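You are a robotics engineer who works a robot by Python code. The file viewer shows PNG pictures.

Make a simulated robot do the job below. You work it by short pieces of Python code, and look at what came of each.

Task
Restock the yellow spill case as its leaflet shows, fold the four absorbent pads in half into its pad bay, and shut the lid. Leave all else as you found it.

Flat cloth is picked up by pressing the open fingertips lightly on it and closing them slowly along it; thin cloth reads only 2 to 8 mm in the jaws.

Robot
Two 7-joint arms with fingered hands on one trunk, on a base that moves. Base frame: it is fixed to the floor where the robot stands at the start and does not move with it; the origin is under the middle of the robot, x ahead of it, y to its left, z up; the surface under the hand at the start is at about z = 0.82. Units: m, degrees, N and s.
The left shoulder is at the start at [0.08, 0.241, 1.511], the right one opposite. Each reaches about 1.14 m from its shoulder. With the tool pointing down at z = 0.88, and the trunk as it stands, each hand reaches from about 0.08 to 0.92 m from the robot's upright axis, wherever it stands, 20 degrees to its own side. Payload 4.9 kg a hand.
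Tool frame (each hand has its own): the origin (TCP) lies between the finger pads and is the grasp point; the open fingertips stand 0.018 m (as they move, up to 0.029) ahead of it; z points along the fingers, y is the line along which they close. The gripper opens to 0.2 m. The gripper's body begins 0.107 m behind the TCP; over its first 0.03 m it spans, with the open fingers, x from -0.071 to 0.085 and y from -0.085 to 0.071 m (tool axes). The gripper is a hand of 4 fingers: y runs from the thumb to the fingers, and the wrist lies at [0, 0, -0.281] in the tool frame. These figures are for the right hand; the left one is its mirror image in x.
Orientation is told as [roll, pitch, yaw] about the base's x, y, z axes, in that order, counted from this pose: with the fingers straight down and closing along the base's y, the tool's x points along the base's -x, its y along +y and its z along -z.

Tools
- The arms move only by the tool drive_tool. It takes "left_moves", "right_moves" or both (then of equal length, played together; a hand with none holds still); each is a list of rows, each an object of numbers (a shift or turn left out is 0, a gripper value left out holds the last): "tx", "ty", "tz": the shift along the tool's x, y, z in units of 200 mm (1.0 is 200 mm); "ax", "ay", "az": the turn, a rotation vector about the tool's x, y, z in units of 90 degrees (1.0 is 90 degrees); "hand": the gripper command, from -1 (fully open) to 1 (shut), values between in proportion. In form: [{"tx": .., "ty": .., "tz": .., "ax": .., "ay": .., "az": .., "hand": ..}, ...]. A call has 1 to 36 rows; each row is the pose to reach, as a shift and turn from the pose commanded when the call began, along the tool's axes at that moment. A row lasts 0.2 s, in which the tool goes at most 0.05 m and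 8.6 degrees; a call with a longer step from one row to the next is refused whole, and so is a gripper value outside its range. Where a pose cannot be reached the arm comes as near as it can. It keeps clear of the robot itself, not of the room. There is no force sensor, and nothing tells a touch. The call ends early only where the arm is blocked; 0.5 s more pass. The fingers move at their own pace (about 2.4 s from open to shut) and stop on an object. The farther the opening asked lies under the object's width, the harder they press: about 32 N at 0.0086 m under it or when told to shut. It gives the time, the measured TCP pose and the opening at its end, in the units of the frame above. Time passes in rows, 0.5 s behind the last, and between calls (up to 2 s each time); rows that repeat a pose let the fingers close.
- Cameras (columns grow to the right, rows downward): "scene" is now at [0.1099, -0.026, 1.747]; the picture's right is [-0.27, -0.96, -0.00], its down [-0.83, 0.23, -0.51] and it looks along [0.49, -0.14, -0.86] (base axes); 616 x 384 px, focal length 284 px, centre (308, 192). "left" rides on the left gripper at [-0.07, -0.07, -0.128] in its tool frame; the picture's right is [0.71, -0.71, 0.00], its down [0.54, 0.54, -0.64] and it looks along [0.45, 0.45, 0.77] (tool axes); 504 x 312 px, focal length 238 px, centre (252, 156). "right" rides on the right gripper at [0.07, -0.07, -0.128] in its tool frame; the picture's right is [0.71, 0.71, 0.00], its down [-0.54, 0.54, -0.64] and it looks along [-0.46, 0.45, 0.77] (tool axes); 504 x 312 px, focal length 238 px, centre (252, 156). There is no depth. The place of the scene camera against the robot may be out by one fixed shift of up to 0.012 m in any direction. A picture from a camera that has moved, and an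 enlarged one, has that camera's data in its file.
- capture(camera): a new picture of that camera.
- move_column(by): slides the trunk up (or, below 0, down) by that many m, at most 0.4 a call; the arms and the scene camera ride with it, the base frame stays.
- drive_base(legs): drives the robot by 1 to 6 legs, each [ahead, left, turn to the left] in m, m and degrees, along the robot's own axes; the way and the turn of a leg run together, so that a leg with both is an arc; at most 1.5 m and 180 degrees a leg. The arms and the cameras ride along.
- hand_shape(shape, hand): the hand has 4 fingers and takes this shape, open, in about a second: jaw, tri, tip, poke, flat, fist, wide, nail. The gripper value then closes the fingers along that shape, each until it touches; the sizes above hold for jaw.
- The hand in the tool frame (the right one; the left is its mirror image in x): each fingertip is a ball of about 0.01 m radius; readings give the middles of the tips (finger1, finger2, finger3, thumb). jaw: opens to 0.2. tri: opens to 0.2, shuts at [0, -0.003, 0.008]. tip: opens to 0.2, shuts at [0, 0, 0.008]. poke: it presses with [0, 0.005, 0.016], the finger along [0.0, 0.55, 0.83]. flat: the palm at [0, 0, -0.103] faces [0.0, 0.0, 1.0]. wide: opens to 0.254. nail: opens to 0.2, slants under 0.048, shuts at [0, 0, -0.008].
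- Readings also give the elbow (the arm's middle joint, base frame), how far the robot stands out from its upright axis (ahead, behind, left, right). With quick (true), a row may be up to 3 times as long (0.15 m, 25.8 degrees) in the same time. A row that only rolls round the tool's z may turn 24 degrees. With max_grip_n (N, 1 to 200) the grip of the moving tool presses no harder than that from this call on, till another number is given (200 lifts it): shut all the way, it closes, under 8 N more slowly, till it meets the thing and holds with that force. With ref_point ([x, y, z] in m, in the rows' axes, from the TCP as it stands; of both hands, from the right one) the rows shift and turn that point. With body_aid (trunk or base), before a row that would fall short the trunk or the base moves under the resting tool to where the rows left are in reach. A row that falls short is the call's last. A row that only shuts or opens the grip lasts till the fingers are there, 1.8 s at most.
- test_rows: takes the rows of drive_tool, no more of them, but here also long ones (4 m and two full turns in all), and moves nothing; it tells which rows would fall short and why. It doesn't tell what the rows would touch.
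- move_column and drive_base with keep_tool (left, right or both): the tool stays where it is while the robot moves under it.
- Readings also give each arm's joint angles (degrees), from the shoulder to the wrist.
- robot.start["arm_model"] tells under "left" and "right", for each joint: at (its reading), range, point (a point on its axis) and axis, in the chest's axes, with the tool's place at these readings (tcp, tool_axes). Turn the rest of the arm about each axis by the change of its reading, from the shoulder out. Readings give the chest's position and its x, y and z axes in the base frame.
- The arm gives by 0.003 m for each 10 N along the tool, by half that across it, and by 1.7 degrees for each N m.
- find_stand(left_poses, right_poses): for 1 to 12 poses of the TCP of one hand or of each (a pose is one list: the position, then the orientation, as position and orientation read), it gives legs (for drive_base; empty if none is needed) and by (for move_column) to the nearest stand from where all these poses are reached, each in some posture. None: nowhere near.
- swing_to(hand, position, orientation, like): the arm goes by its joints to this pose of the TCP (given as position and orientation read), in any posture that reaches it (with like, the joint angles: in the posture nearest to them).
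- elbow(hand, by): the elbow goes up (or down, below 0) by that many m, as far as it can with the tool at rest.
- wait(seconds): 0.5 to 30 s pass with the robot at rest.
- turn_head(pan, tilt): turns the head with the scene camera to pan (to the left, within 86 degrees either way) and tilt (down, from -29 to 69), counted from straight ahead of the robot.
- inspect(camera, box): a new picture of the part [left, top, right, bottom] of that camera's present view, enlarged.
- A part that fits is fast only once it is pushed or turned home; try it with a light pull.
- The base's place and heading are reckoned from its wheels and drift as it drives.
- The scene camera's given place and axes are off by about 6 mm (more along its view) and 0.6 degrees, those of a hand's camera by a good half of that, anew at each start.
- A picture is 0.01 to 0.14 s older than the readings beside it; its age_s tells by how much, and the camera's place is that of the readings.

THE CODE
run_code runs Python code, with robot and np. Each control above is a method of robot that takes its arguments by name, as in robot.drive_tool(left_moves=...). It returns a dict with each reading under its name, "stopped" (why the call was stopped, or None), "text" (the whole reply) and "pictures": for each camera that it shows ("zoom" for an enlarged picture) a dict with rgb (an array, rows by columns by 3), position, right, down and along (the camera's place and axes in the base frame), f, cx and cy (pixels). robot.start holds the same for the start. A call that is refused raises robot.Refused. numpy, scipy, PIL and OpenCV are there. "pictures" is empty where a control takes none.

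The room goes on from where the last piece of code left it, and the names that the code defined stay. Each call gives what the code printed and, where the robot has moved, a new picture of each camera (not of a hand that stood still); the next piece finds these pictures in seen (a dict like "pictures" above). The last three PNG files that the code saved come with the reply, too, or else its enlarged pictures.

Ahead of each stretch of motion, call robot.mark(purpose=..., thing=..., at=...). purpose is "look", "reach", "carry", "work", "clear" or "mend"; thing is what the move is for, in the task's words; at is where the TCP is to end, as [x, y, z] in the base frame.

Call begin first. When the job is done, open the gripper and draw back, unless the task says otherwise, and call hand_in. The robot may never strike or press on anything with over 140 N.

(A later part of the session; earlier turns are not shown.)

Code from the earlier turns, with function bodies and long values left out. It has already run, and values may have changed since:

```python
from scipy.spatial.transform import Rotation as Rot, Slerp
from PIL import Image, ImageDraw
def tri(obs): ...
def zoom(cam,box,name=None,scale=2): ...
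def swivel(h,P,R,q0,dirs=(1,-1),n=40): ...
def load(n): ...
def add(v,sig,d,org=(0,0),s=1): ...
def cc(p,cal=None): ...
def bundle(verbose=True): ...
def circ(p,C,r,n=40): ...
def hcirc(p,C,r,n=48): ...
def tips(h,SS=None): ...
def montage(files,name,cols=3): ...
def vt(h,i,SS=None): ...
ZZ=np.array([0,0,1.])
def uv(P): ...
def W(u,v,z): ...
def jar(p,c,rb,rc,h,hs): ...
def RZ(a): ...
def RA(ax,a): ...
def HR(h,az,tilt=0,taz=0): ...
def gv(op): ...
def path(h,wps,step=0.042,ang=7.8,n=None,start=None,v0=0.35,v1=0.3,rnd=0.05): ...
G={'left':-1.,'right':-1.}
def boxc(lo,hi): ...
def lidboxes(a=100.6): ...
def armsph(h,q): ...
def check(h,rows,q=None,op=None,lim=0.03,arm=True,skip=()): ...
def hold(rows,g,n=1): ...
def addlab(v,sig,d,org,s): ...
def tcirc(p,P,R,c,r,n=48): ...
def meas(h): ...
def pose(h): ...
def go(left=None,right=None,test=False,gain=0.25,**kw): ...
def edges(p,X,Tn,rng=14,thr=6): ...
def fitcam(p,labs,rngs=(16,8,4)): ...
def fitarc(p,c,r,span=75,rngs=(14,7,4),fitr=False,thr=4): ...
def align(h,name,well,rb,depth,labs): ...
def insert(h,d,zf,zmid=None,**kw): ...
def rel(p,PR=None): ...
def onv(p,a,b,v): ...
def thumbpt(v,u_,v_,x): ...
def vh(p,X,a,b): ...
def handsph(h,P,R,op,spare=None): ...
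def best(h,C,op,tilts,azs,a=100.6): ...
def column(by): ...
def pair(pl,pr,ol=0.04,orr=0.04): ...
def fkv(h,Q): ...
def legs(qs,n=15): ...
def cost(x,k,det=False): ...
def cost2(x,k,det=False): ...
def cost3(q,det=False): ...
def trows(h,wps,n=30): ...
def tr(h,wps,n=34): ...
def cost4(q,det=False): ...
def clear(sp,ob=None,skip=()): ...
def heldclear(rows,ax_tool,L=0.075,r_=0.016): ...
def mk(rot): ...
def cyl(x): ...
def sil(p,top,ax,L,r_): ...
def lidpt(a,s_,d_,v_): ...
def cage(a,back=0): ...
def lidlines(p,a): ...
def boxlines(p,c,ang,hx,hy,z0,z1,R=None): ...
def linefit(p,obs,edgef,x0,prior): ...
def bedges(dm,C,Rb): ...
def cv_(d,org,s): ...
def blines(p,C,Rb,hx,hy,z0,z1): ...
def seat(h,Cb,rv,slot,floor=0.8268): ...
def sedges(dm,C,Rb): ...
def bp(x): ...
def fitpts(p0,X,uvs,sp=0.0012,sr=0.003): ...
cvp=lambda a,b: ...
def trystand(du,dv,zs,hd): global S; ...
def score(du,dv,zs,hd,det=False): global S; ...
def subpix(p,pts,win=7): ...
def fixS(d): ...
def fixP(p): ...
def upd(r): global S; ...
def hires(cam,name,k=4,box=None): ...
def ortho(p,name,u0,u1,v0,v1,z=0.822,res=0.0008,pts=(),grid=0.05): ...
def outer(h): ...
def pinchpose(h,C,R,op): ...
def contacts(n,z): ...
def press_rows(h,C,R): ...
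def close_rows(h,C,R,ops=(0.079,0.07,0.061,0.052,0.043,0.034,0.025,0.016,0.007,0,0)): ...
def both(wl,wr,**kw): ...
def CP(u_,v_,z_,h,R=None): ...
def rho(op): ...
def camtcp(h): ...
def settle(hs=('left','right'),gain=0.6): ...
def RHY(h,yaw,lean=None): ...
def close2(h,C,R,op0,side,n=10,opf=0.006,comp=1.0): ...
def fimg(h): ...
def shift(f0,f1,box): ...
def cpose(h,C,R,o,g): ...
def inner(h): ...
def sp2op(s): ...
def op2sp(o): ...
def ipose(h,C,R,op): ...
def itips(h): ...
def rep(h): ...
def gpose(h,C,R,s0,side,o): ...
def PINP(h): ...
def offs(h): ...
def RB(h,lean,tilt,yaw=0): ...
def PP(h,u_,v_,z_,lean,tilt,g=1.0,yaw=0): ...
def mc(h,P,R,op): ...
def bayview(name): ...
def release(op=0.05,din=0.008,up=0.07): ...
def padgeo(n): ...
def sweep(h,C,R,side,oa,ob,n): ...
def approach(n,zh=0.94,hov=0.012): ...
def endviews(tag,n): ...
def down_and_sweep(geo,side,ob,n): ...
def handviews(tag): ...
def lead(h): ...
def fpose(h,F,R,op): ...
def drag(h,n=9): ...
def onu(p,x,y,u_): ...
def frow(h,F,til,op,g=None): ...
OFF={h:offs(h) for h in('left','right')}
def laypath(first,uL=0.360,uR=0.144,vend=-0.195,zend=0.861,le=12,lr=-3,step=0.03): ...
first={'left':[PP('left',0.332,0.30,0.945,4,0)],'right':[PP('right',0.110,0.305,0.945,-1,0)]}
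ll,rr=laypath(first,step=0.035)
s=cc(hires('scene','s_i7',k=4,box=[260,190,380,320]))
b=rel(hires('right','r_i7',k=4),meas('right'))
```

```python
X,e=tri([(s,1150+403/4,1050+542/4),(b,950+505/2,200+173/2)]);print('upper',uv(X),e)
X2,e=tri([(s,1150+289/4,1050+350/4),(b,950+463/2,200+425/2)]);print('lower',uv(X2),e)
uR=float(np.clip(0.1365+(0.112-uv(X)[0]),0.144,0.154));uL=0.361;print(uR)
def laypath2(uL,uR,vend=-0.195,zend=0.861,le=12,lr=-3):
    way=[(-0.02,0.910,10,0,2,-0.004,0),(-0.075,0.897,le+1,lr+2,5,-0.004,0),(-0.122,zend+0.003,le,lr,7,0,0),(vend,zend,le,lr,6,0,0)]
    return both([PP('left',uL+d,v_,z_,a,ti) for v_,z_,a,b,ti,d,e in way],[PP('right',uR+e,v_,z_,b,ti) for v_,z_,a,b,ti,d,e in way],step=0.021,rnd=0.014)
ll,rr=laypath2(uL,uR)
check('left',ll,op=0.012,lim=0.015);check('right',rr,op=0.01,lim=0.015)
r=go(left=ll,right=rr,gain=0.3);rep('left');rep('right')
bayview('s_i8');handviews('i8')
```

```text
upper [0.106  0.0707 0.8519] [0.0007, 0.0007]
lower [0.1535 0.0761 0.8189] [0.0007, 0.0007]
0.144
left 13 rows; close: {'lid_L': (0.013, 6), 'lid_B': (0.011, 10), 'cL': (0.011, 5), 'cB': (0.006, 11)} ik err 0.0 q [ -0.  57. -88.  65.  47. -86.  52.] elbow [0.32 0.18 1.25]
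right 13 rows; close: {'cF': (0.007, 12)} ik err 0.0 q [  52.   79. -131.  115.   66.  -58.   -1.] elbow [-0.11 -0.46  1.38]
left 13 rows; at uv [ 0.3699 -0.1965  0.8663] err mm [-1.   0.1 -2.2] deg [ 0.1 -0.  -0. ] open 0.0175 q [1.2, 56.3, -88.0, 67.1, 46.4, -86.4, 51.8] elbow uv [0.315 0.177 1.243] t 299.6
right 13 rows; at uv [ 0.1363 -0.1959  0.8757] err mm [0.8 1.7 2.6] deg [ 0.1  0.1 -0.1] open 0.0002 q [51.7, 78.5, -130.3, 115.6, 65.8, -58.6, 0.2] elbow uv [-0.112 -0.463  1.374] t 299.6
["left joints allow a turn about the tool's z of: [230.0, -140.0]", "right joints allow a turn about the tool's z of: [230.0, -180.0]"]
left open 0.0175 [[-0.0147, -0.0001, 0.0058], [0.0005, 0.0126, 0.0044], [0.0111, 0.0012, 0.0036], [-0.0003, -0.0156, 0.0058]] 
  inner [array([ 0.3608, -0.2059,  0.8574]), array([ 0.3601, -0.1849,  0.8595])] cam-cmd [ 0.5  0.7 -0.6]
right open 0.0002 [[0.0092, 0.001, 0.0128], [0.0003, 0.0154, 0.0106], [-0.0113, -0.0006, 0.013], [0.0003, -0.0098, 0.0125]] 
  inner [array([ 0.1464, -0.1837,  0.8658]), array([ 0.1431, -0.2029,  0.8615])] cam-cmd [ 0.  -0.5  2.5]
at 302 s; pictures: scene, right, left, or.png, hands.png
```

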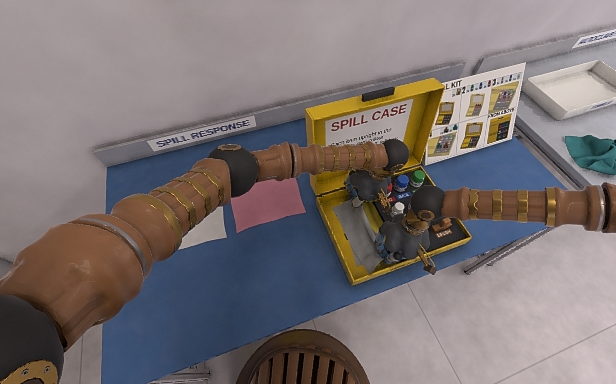

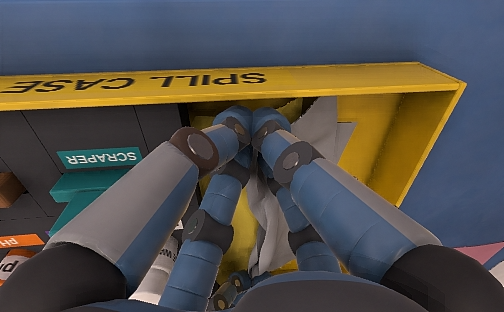

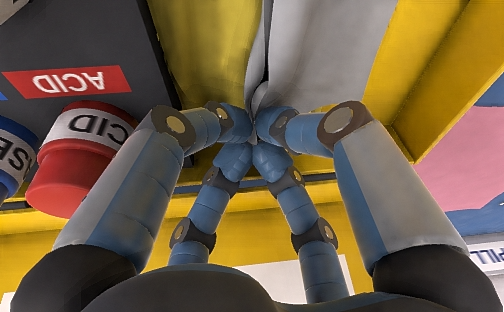

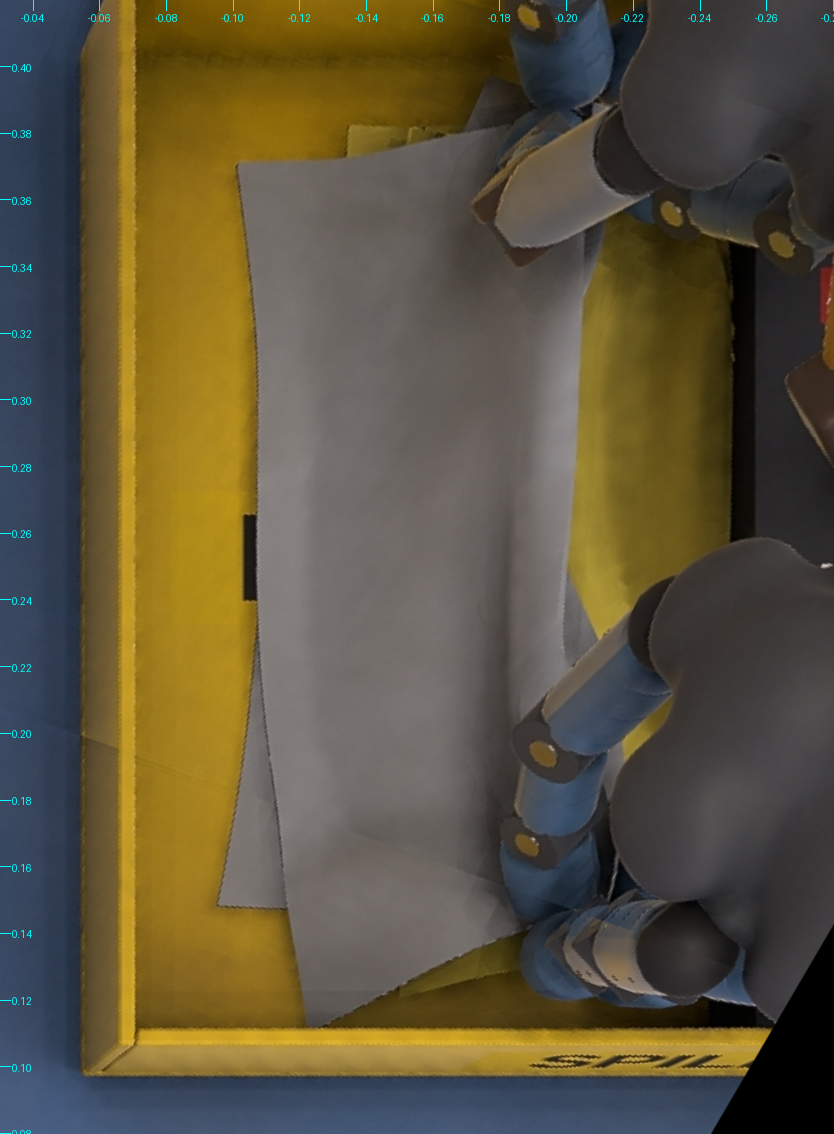

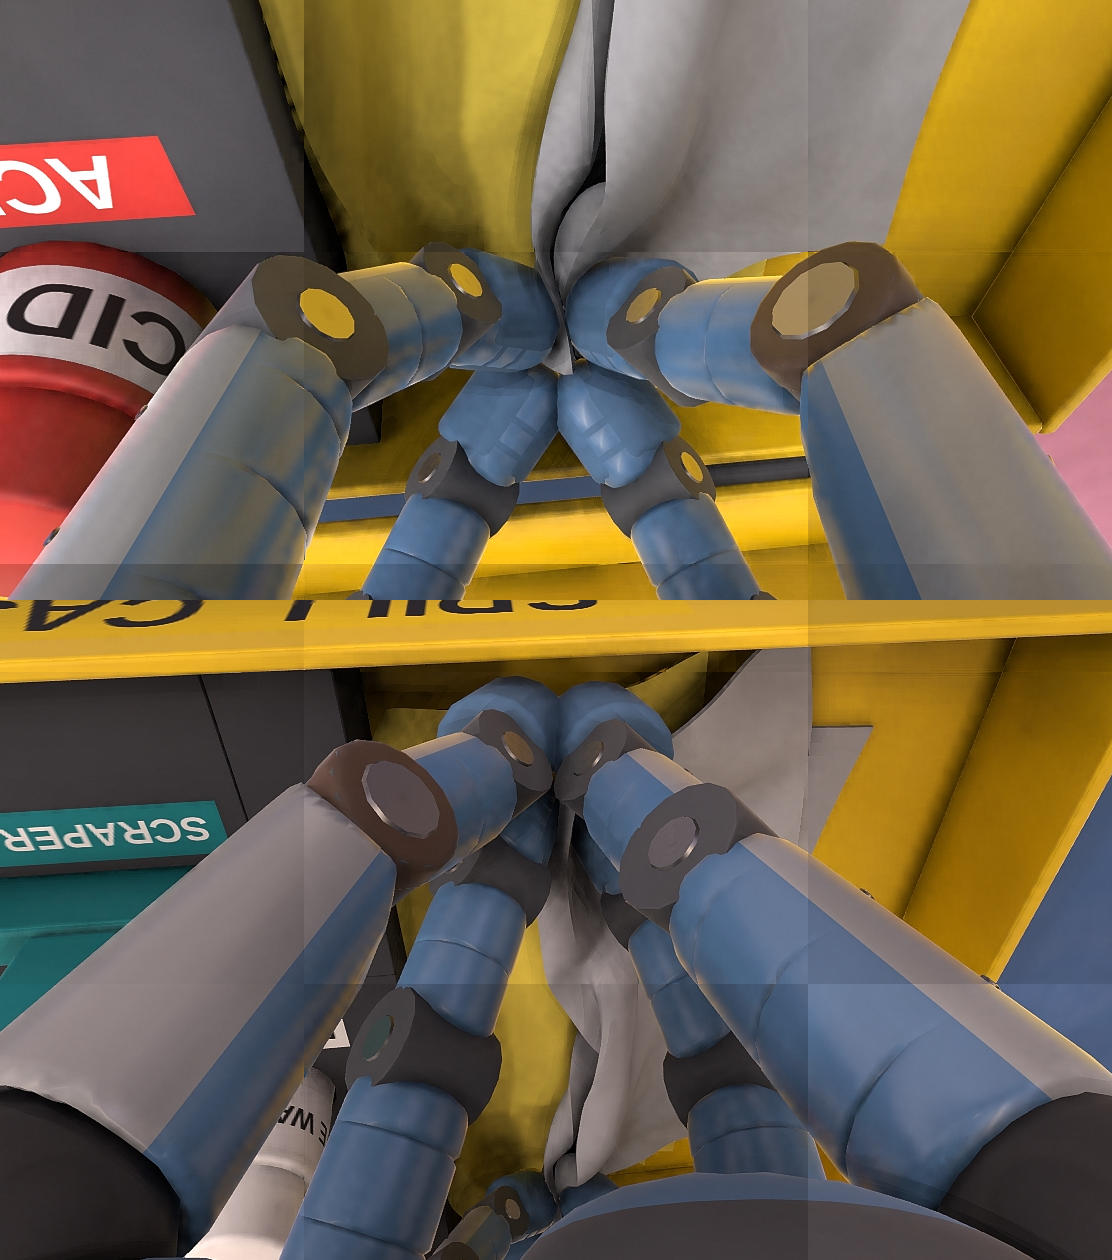

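```python
wl=[PP('left',0.358,-0.165,0.925,12,4),PP('left',0.352,-0.10,0.985,11,0),PP('left',0.348,0.03,0.975,8,0),PP('left',0.335,0.17,0.955,3,0)]
wr=[PP('right',0.142,-0.165,0.925,-2,4),PP('right',0.136,-0.10,0.985,-1,0),PP('right',0.132,0.03,0.975,0,0),PP('right',0.118,0.17,0.955,-1,0)]
ll,rr=both(wl,wr,step=0.03,rnd=0.03)
check('left',ll,op=0.012,lim=0.02);check('right',rr,op=0.01,lim=0.02)
robot.mark(purpose='mend',thing='grey absorbent pad',at=[float(x) for x in rr[-1][0]])
r=go(left=ll,right=rr,gain=0.4);rep('left');rep('right')
bayview('s_i9')
a=hires('left','l_i9',k=2);b=hires('right','r_i9',k=2)
Image.fromarray(np.vstack([a['rgb'],b['rgb']])).save('hands.png')
zoom('scene',[200,190,330,340],'z1',scale=2)
```

```text
left 16 rows; close: {'lid_B': (0.016, 0), 'cB': (0.011, 0)} ik err 0.0 q [  66.   58. -111.  126.   50.  -94.   48.] elbow [0.32 0.58 1.24]
right 16 rows; close: {'cF': (0.013, 0)} ik err 0.0 q [   8.   65. -113.  126.   57.  -88.   52.] elbow [ 0.13 -0.24  1.29]
left 16 rows; at uv [0.3464 0.1701 0.9624] err mm [0.5 0.9 1.4] deg [ 0.  -0.1 -0.1] open 0.0175 q [66.1, 57.9, -111.1, 126.7, 49.1, -94.3, 47.5] elbow uv [0.313 0.584 1.243] t 306.7
right 16 rows; at uv [0.1087 0.1697 0.9669] err mm [-0.4  1.1 -0.1] deg [-0.3 -0.1  0.3] open 0.0002 q [7.1, 65.7, -113.5, 126.4, 57.6, -87.5, 52.3] elbow uv [ 0.128 -0.238  1.293] t 306.7
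["left joints allow a turn about the tool's z of: [260.0, -150.0]", "right joints allow a turn about the tool's z of: [140.0, -250.0]"]
left open 0.0175 [[-0.0147, -0.0001, 0.0058], [0.0005, 0.0126, 0.0044], [0.0111, 0.0012, 0.0036], [-0.0003, -0.0156, 0.0058]] 
  inner [array([0.3363, 0.1598, 0.956 ]), array([0.3355, 0.1809, 0.956 ])] cam-cmd [-0.3  0.7 -0.5]
right open 0.0002 [[0.0092, 0.001, 0.0128], [0.0003, 0.0154, 0.0106], [-0.0113, -0.0006, 0.013], [0.0003, -0.0098, 0.0125]] 
  inner [array([0.1192, 0.1808, 0.9561]), array([0.1161, 0.1613, 0.9538])] cam-cmd [-0.1 -0.9  0.2]
at 310 s; pictures: scene, right, left, or.png, hands.png, z1.png
```

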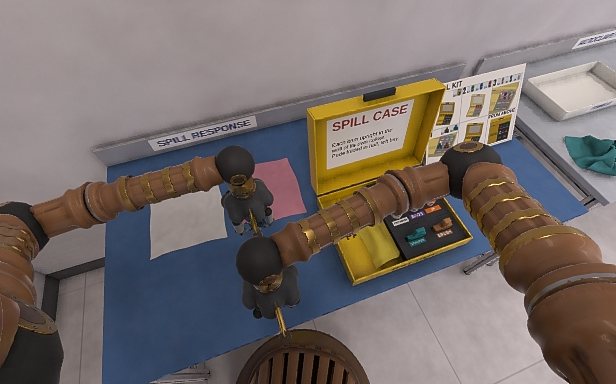

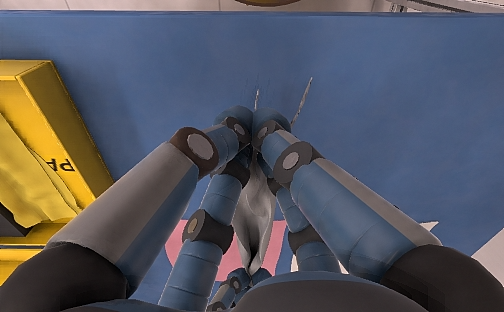

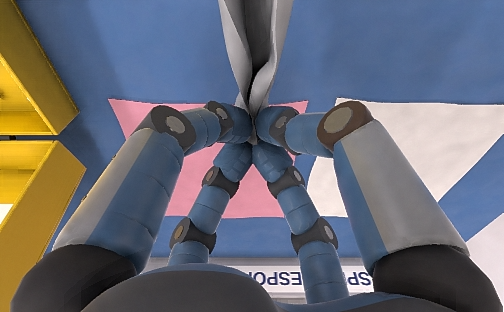

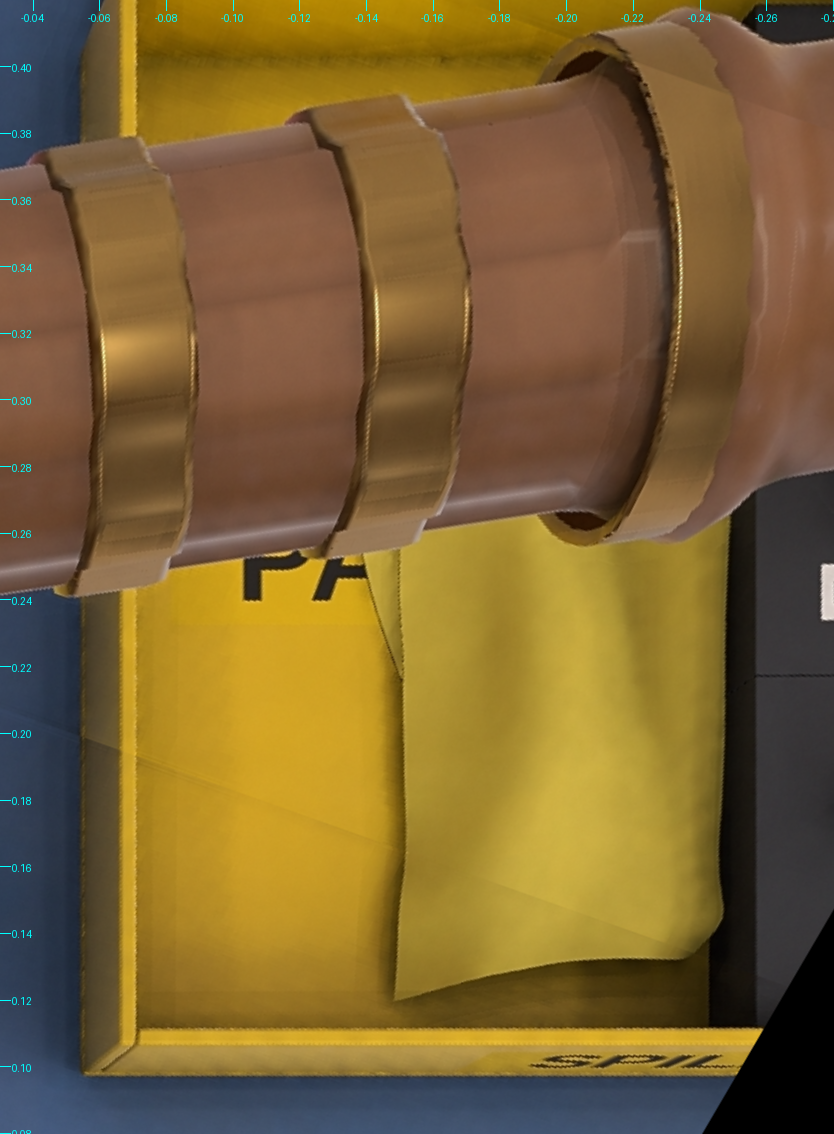

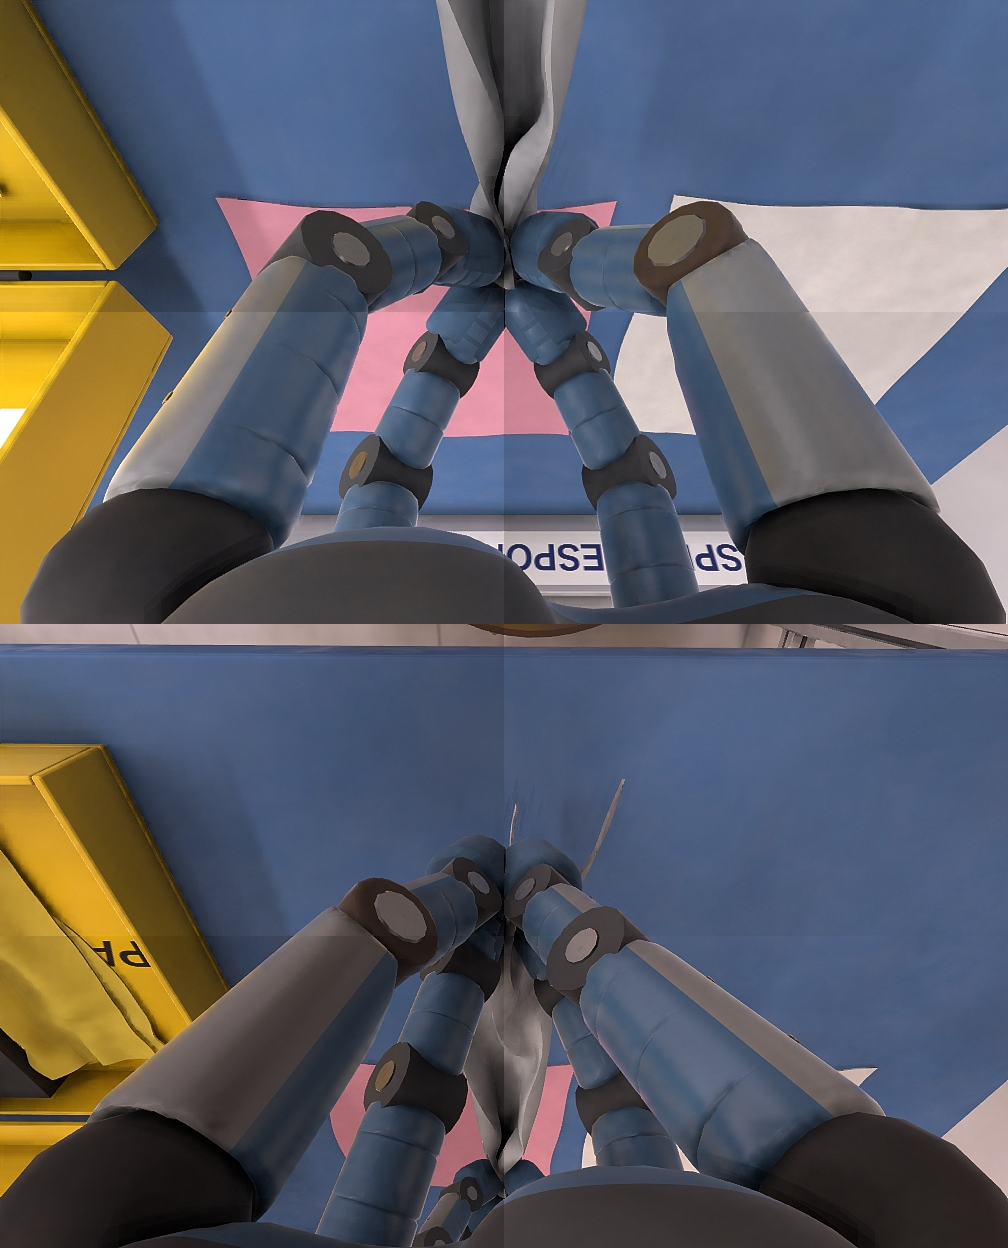

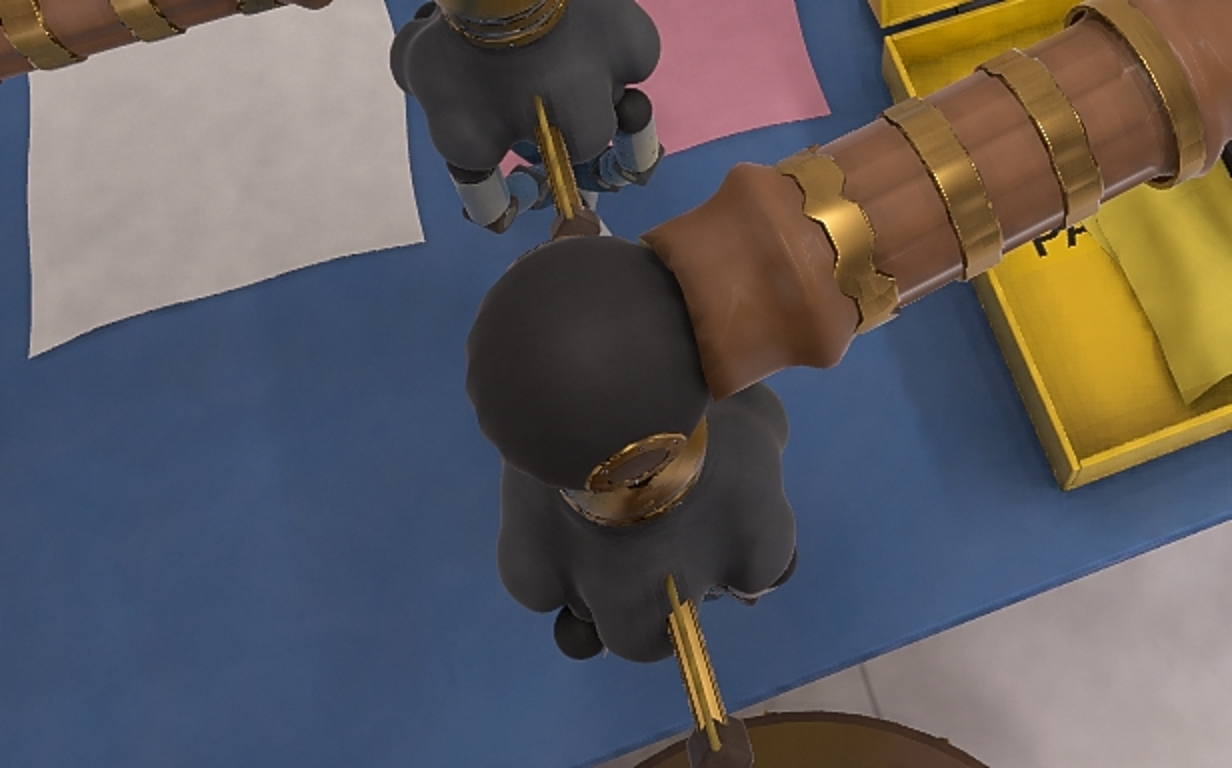

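```python
wl=[PP('left',0.335,0.165,0.922,3,-5),PP('left',0.335,0.105,0.874,3,-25),PP('left',0.335,0.118,0.846,3,-15),PP('left',0.335,0.118,0.8365,3,0)]
wr=[PP('right',0.123,0.165,0.95,2,0),PP('right',0.134,0.115,0.94,4,0),PP('right',0.143,0.118,0.938,5,0),PP('right',0.147,0.118,0.936,5,0)]
def seg(wl,wr,ns):
    out=[]
    for h,w in(('left',wl),('right',wr)):
        rows=[];st=pose(h);g0=G[h]
        for x,n in zip(w,ns):
            rv=Rot.from_matrix(st[1].T@x[1]).as_rotvec()
            rows+=[(st[0]+(x[0]-st[0])*t,st[1]@Rot.from_rotvec(rv*t).as_matrix(),g0+(x[2]-g0)*t) for t in np.arange(1,n+1)/n];st=x[:2];g0=x[2]
        out.append(rows)
    return out
ll,rr=seg(wl,wr,[2,5,3,3])
check('left',ll,op=0.012,lim=0.02);check('right',rr,op=0.01,lim=0.02);pair(ll,rr,0.014,0.01)
print([round(float(np.linalg.norm((a[0]+a[1]@OFF['left'])-(b[0]+b[1]@OFF['right']))),3) for a,b in zip(ll,rr)])
t=go(left=ll,right=rr,test=True)
if 'every row is in reach' in t['text']:
    robot.mark(purpose='mend',thing='grey absorbent pad',at=[float(x) for x in ll[-1][0]])
    r=go(left=ll,right=rr,gain=0);rep('left');rep('right')
    a=hires('left','l_j0',k=3);b=hires('right','r_j0',k=2)
    Image.fromarray(a['rgb']).save('lh.png');Image.fromarray(b['rgb']).save('rh.png')
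    zoom('scene',[230,200,330,320],'z1',scale=2)
```

```text
left 13 rows; close: {'table': (0.004, 12)} ik err 0.0 q [  59.   49. -115.  110.   40.  -86.   45.] elbow [0.3  0.53 1.18]
right 13 rows; close: {} ik err 0.0 q [  15.   69. -120.  128.   49.  -82.   49.] elbow [ 0.1  -0.29  1.31]
arms apart (0.039, 9)
[0.215, 0.214, 0.213, 0.212, 0.212, 0.212, 0.212, 0.212, 0.212, 0.213, 0.213, 0.213, 0.213]
13 rows: every row is in reach
left fingertips at the last pose, as now bent (base frame): [[0.313, 0.157, 0.836], [0.332, 0.163, 0.838], [0.328, 0.178, 0.839], [0.308, 0.179, 0.836]]
right fingertips at the last pose, as now bent (base frame): [[0.107, 0.141, 0.933], [0.122, 0.147, 0.938], [0.123, 0.129, 0.934], [0.108, 0.127, 0.934]]
left 13 rows; at uv [0.3467 0.1171 0.8435] err mm [ 0.8 -0.2  1. ] deg [-0.  -0.2  0.1] open 0.0175 q [60.5, 48.6, -115.1, 111.0, 39.5, -86.4, 44.4] elbow uv [0.292 0.527 1.182] t 314.8
right 13 rows; at uv [0.1361 0.1155 0.9461] err mm [-0.8 -1.1 -0.9] deg [0.2 0.4 0.1] open 0.0002 q [14.8, 67.8, -119.3, 128.1, 49.5, -83.2, 49.4] elbow uv [ 0.104 -0.289  1.303] t 314.8
["left joints allow a turn about the tool's z of: [250.0, -170.0]", "right joints allow a turn about the tool's z of: [170.0, -250.0]"]
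left open 0.0175 [[-0.0153, 0.0011, 0.0058], [0.0005, 0.0126, 0.0044], [0.0109, 0.0004, 0.0042], [-0.0005, -0.0154, 0.0057]] 
  inner [array([0.3371, 0.1054, 0.8372]), array([0.3358, 0.1276, 0.8372])] cam-cmd [1.5 0.2 1.8]
right open 0.0002 [[0.0092, 0.001, 0.0128], [0.0003, 0.0154, 0.0106], [-0.0113, -0.0006, 0.013], [0.0003, -0.0098, 0.0125]] 
  inner [array([0.1476, 0.1267, 0.9365]), array([0.1447, 0.1072, 0.9337])] cam-cmd [-1.4 -2.3  1.7]
at 316 s; pictures: scene, right, left, lh.png, rh.png, z1.png
```

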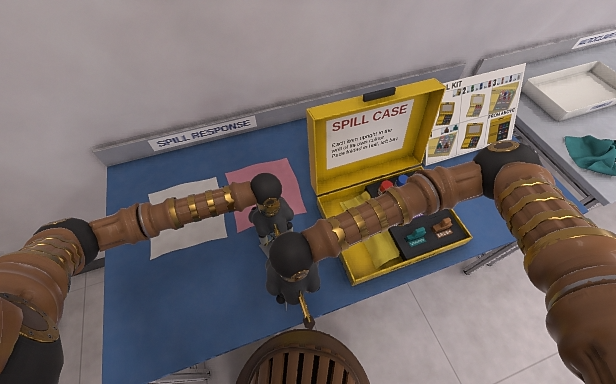

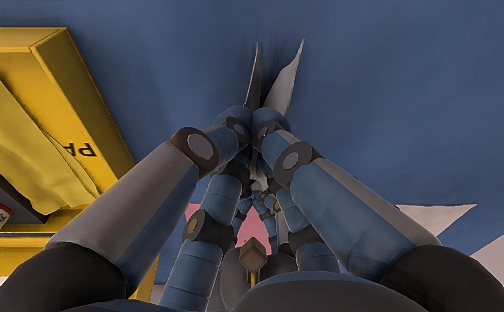

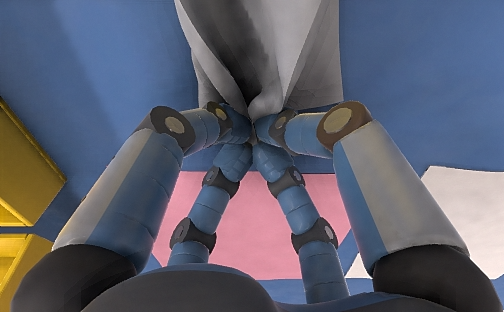

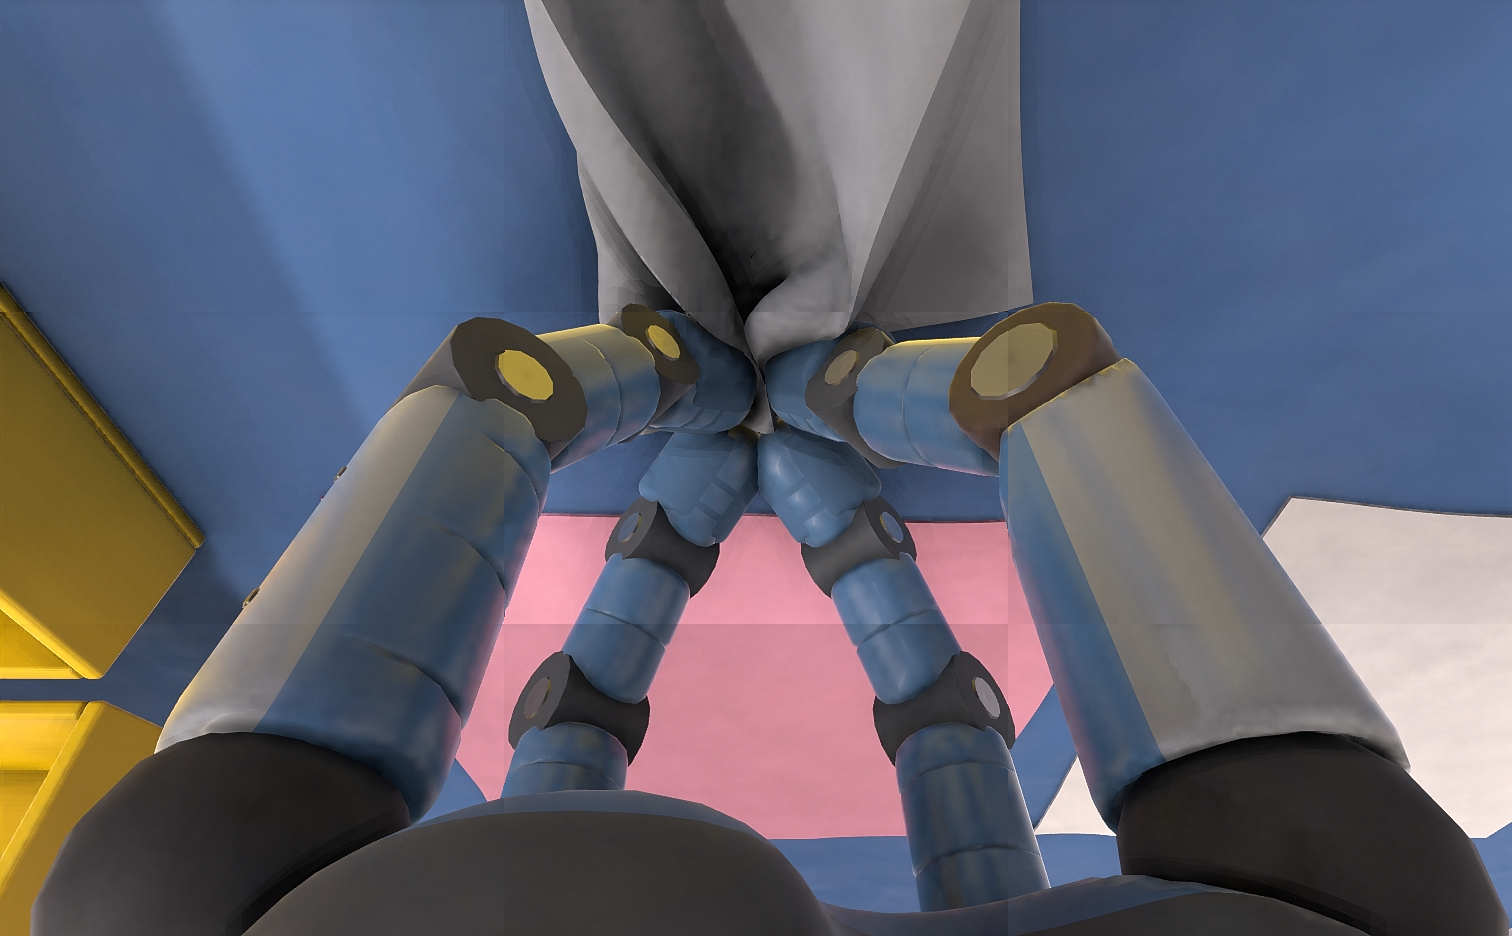

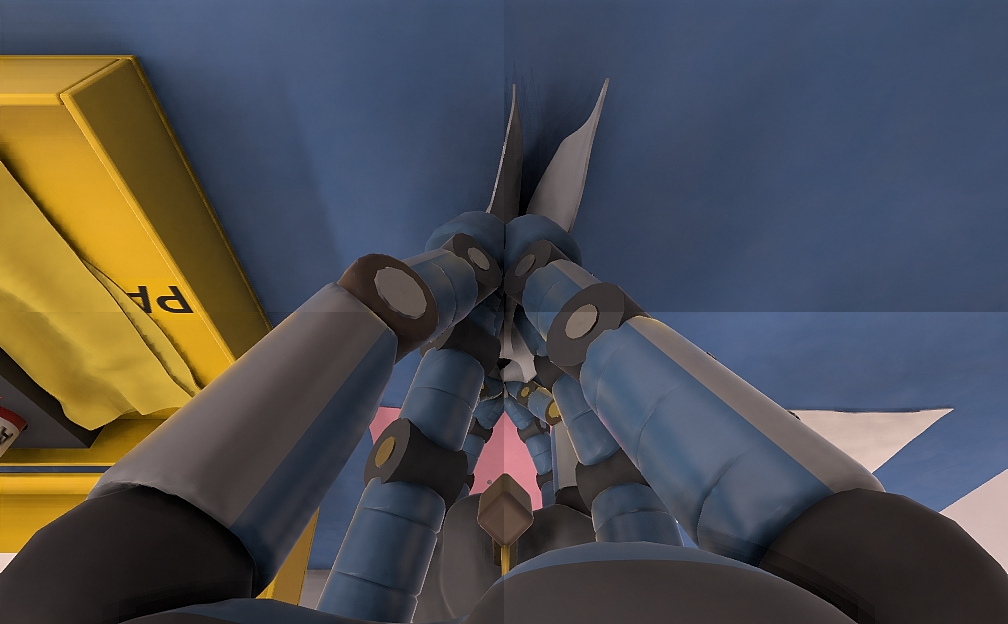

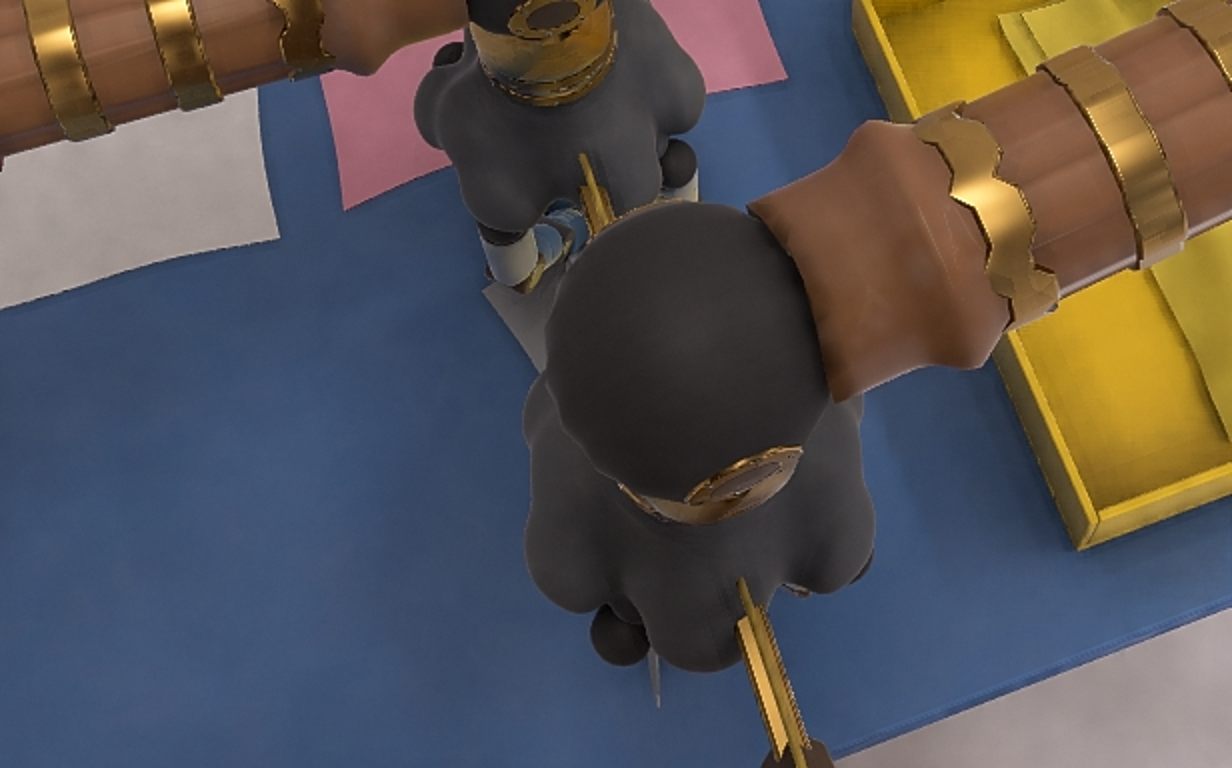

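```python
FL=W(0.334,0.129,0.8308)
O3=sp2op(0.078)
ll=[(pose('left')[0]-0.002*ZZ,pose('left')[1],1.0),frow('left',FL,0,0.02,gv(0.02))]+[frow('left',FL,0,o) for o in np.linspace(0.02,O3,8)[1:]]
robot.mark(purpose='mend',thing='grey absorbent pad',at=[float(x) for x in ll[-1][0]])
r=go(left=ll,gain=0,max_grip_n=3);rep('left');rep('right')
a=hires('left','l_j1',k=3)
Image.fromarray(a['rgb']).crop((200,0,1312,700)).save('lh.png')
_=ortho(rel(a,meas('left')),'or',0.26,0.40,-0.02,0.26,res=0.0003,grid=0.02,pts=[tuple(uv(t)[:2]) for t in itips('left')])
```

```text
left 9 rows; at uv [0.3711 0.0886 0.8404] err mm [-0.4 -0.3 -0.4] deg [-0.1  0.1 -0.1] open 0.1044 q [55.0, 48.2, -110.2, 105.4, 41.4, -85.6, 41.0] elbow uv [0.305 0.499 1.182] t 318.5
["left joints allow a turn about the tool's z of: [250.0, -170.0]"]
left open 0.1044 [[-0.0616, 0.0007, 0.0064], [-0.0003, 0.0543, 0.0082], [0.0541, 0.0006, 0.0083], [0.0001, -0.0646, 0.0062]] 
  inner [array([0.3271, 0.0458, 0.8319]), array([0.3272, 0.1357, 0.8318])] cam-cmd [-0.5  0.1  0. ]
right open 0.0002 [[0.0092, 0.001, 0.0128], [0.0003, 0.0154, 0.0106], [-0.0113, -0.0006, 0.013], [0.0003, -0.0098, 0.0125]] 
  inner [array([0.1474, 0.1269, 0.9363]), array([0.1445, 0.1074, 0.9335])] cam-cmd [-1.6 -0.4  0.2]
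at 319 s; pictures: scene, left, lh.png, or.png
```

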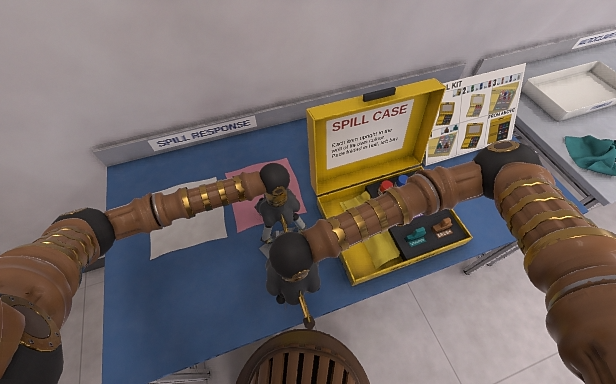

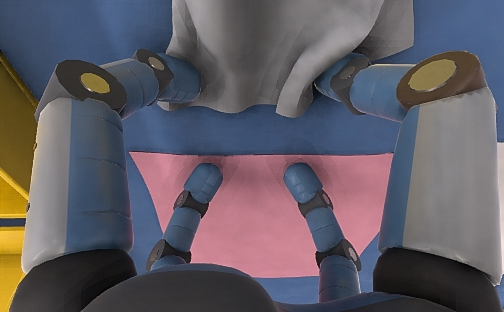

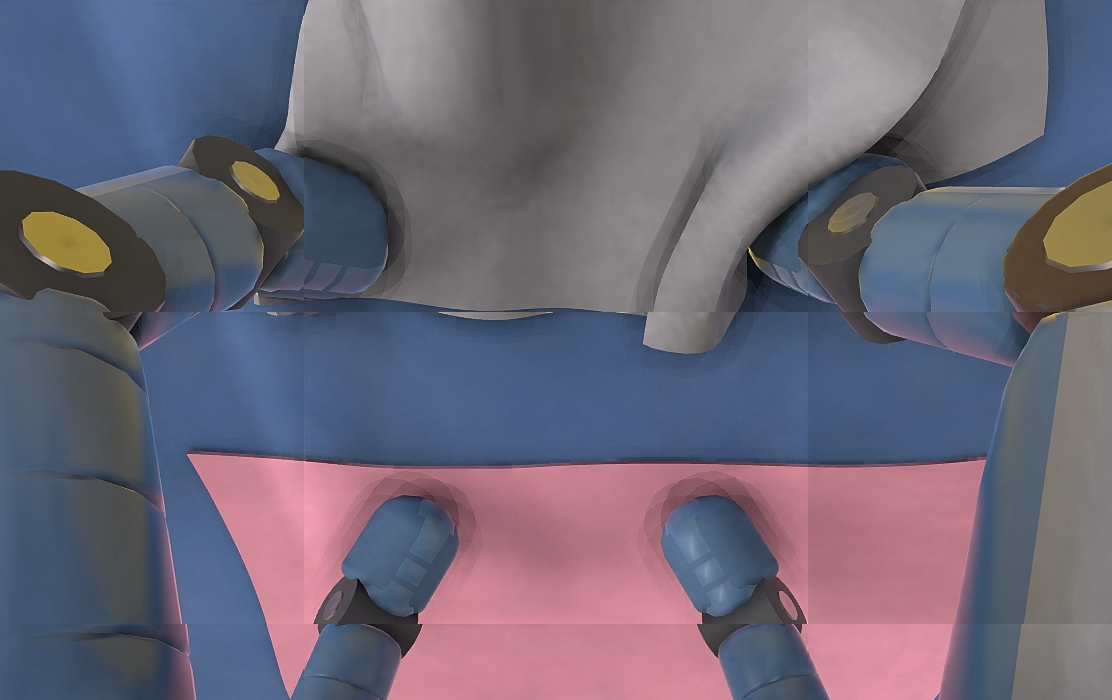

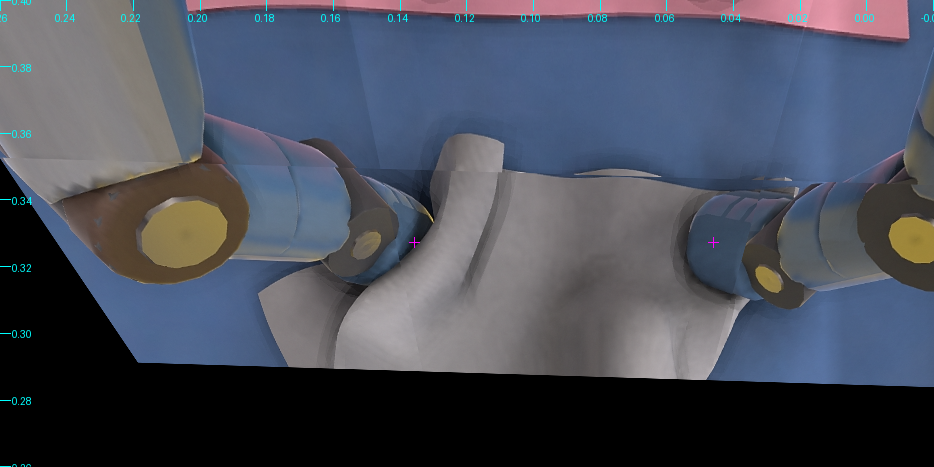

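```python
def closerows(h,F,oa,rate=0.004,of=0.014):
    n=int(np.ceil((oa-of)/rate));os_=np.linspace(oa,of,n+1)[1:]
    til=lambda o:-np.degrees(np.arcsin(np.interp(op2sp(o),[0.022,0.034,0.06],[0.002,0.0065,0.008])/op2sp(o)))
    rows=[frow(h,F+ZZ*np.interp(o,[of,0.03],[0.0012,0]),til(o),o) for o in os_]
    return rows+[(rows[-1][0]+0.001*ZZ,rows[-1][1],1.0)]
FL=W(0.332,0.131,0.8310)
ll=[frow('left',FL,-3.5,O3),frow('left',FL,-6,O3)]+closerows('left',FL,O3)
robot.mark(purpose='mend',thing='grey absorbent pad',at=[float(x) for x in ll[-1][0]])
r=go(left=ll,gain=0);rep('left');rep('right')
a=hires('left','l_j2',k=3)
Image.fromarray(a['rgb']).crop((200,0,1312,700)).save('lh.png')
```

```text
left 23 rows; at uv [0.3428 0.1199 0.8432] err mm [-0.2 -0.1  0.2] deg [-0.3  0.3 -0.2] open 0.0498 q [66.7, 49.0, -118.3, 113.5, 39.1, -79.6, 40.5] elbow uv [0.275 0.562 1.182] t 324.1
["left joints allow a turn about the tool's z of: [260.0, -170.0]"]
left open 0.0498 [[-0.0292, 0.0012, 0.0064], [-0.0006, 0.0288, 0.0061], [0.0291, 0.0001, 0.0056], [-0.0002, -0.0319, 0.0056]] 
  inner [array([0.3226, 0.0983, 0.8383]), array([0.321 , 0.1421, 0.834 ])] cam-cmd [ 0.3  1.7 -0.2]
right open 0.0002 [[0.0092, 0.001, 0.0128], [0.0003, 0.0154, 0.0106], [-0.0113, -0.0006, 0.013], [0.0003, -0.0098, 0.0125]] 
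  inner [array([0.1473, 0.1271, 0.9363]), array([0.1444, 0.1076, 0.9335])] cam-cmd [-1.5 -0.3  0.1]
at 324 s; pictures: scene, left, lh.png
```

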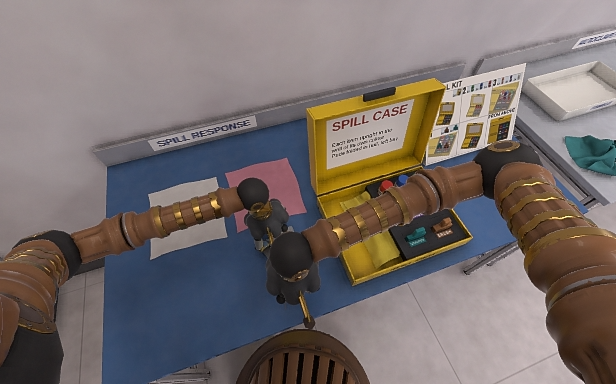

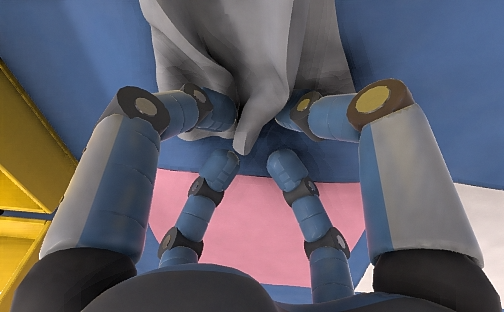

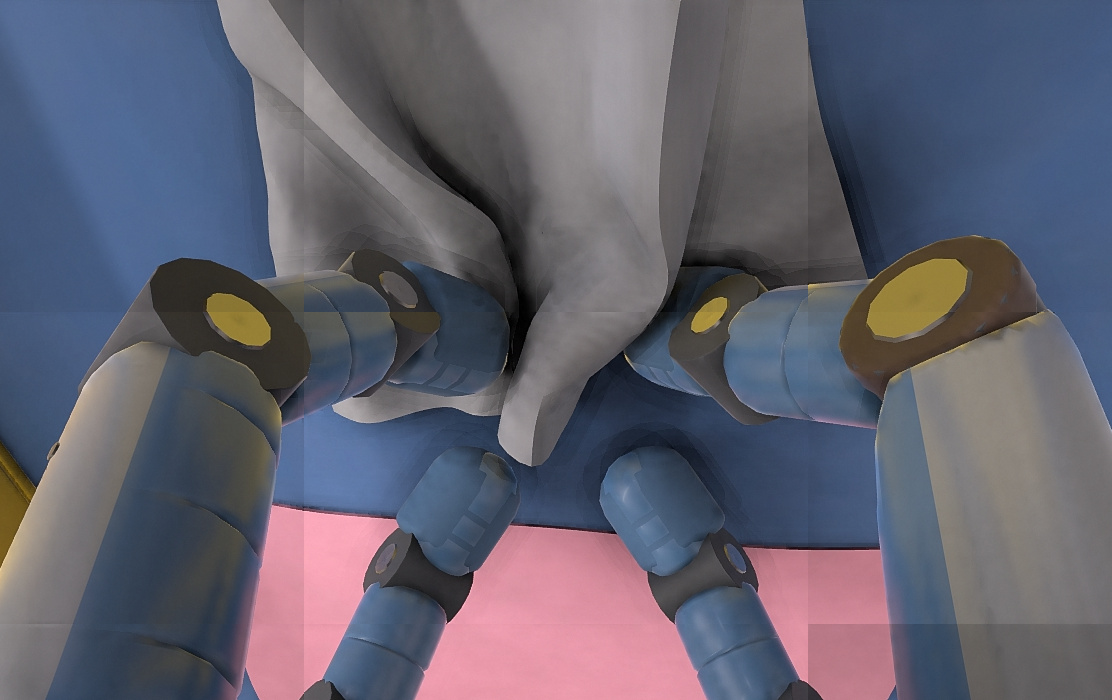

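```python
P,R=pose('left')
ll=[(P+W(0.002,-0.002,-0.001),R,1.0)]*3+[(P+W(0.003,-0.003,-0.002),R,1.0)]*3
r=go(left=ll,gain=0,max_grip_n=6);rep('left');rep('right')
a=hires('left','l_j3',k=3)
Image.fromarray(a['rgb']).crop((200,0,1312,700)).save('lh.png')
```

```text
left 6 rows; at uv [0.3457 0.1178 0.8412] err mm [-0.2  0.7  0.2] deg [-0.2  0.2 -0.2] open 0.0413 q [66.2, 48.8, -117.8, 112.8, 39.2, -79.4, 40.2] elbow uv [0.276 0.56  1.18 ] t 328.1
["left joints allow a turn about the tool's z of: [260.0, -170.0]"]
left open 0.0413 [[-0.0228, 0.0, 0.0041], [0.0, 0.0224, 0.0045], [0.0217, -0.0007, 0.0051], [0.0006, -0.0254, 0.005]] 
  inner [array([0.3293, 0.1017, 0.8381]), array([0.329 , 0.1359, 0.8333])] cam-cmd [0.1 1.2 0.7]
right open 0.0002 [[0.0092, 0.001, 0.0128], [0.0003, 0.0154, 0.0106], [-0.0113, -0.0006, 0.013], [0.0003, -0.0098, 0.0125]] 
  inner [array([0.1473, 0.127 , 0.9363]), array([0.1444, 0.1075, 0.9335])] cam-cmd [-1.5 -0.4  0.1]
at 328 s; pictures: scene, left, lh.png
```

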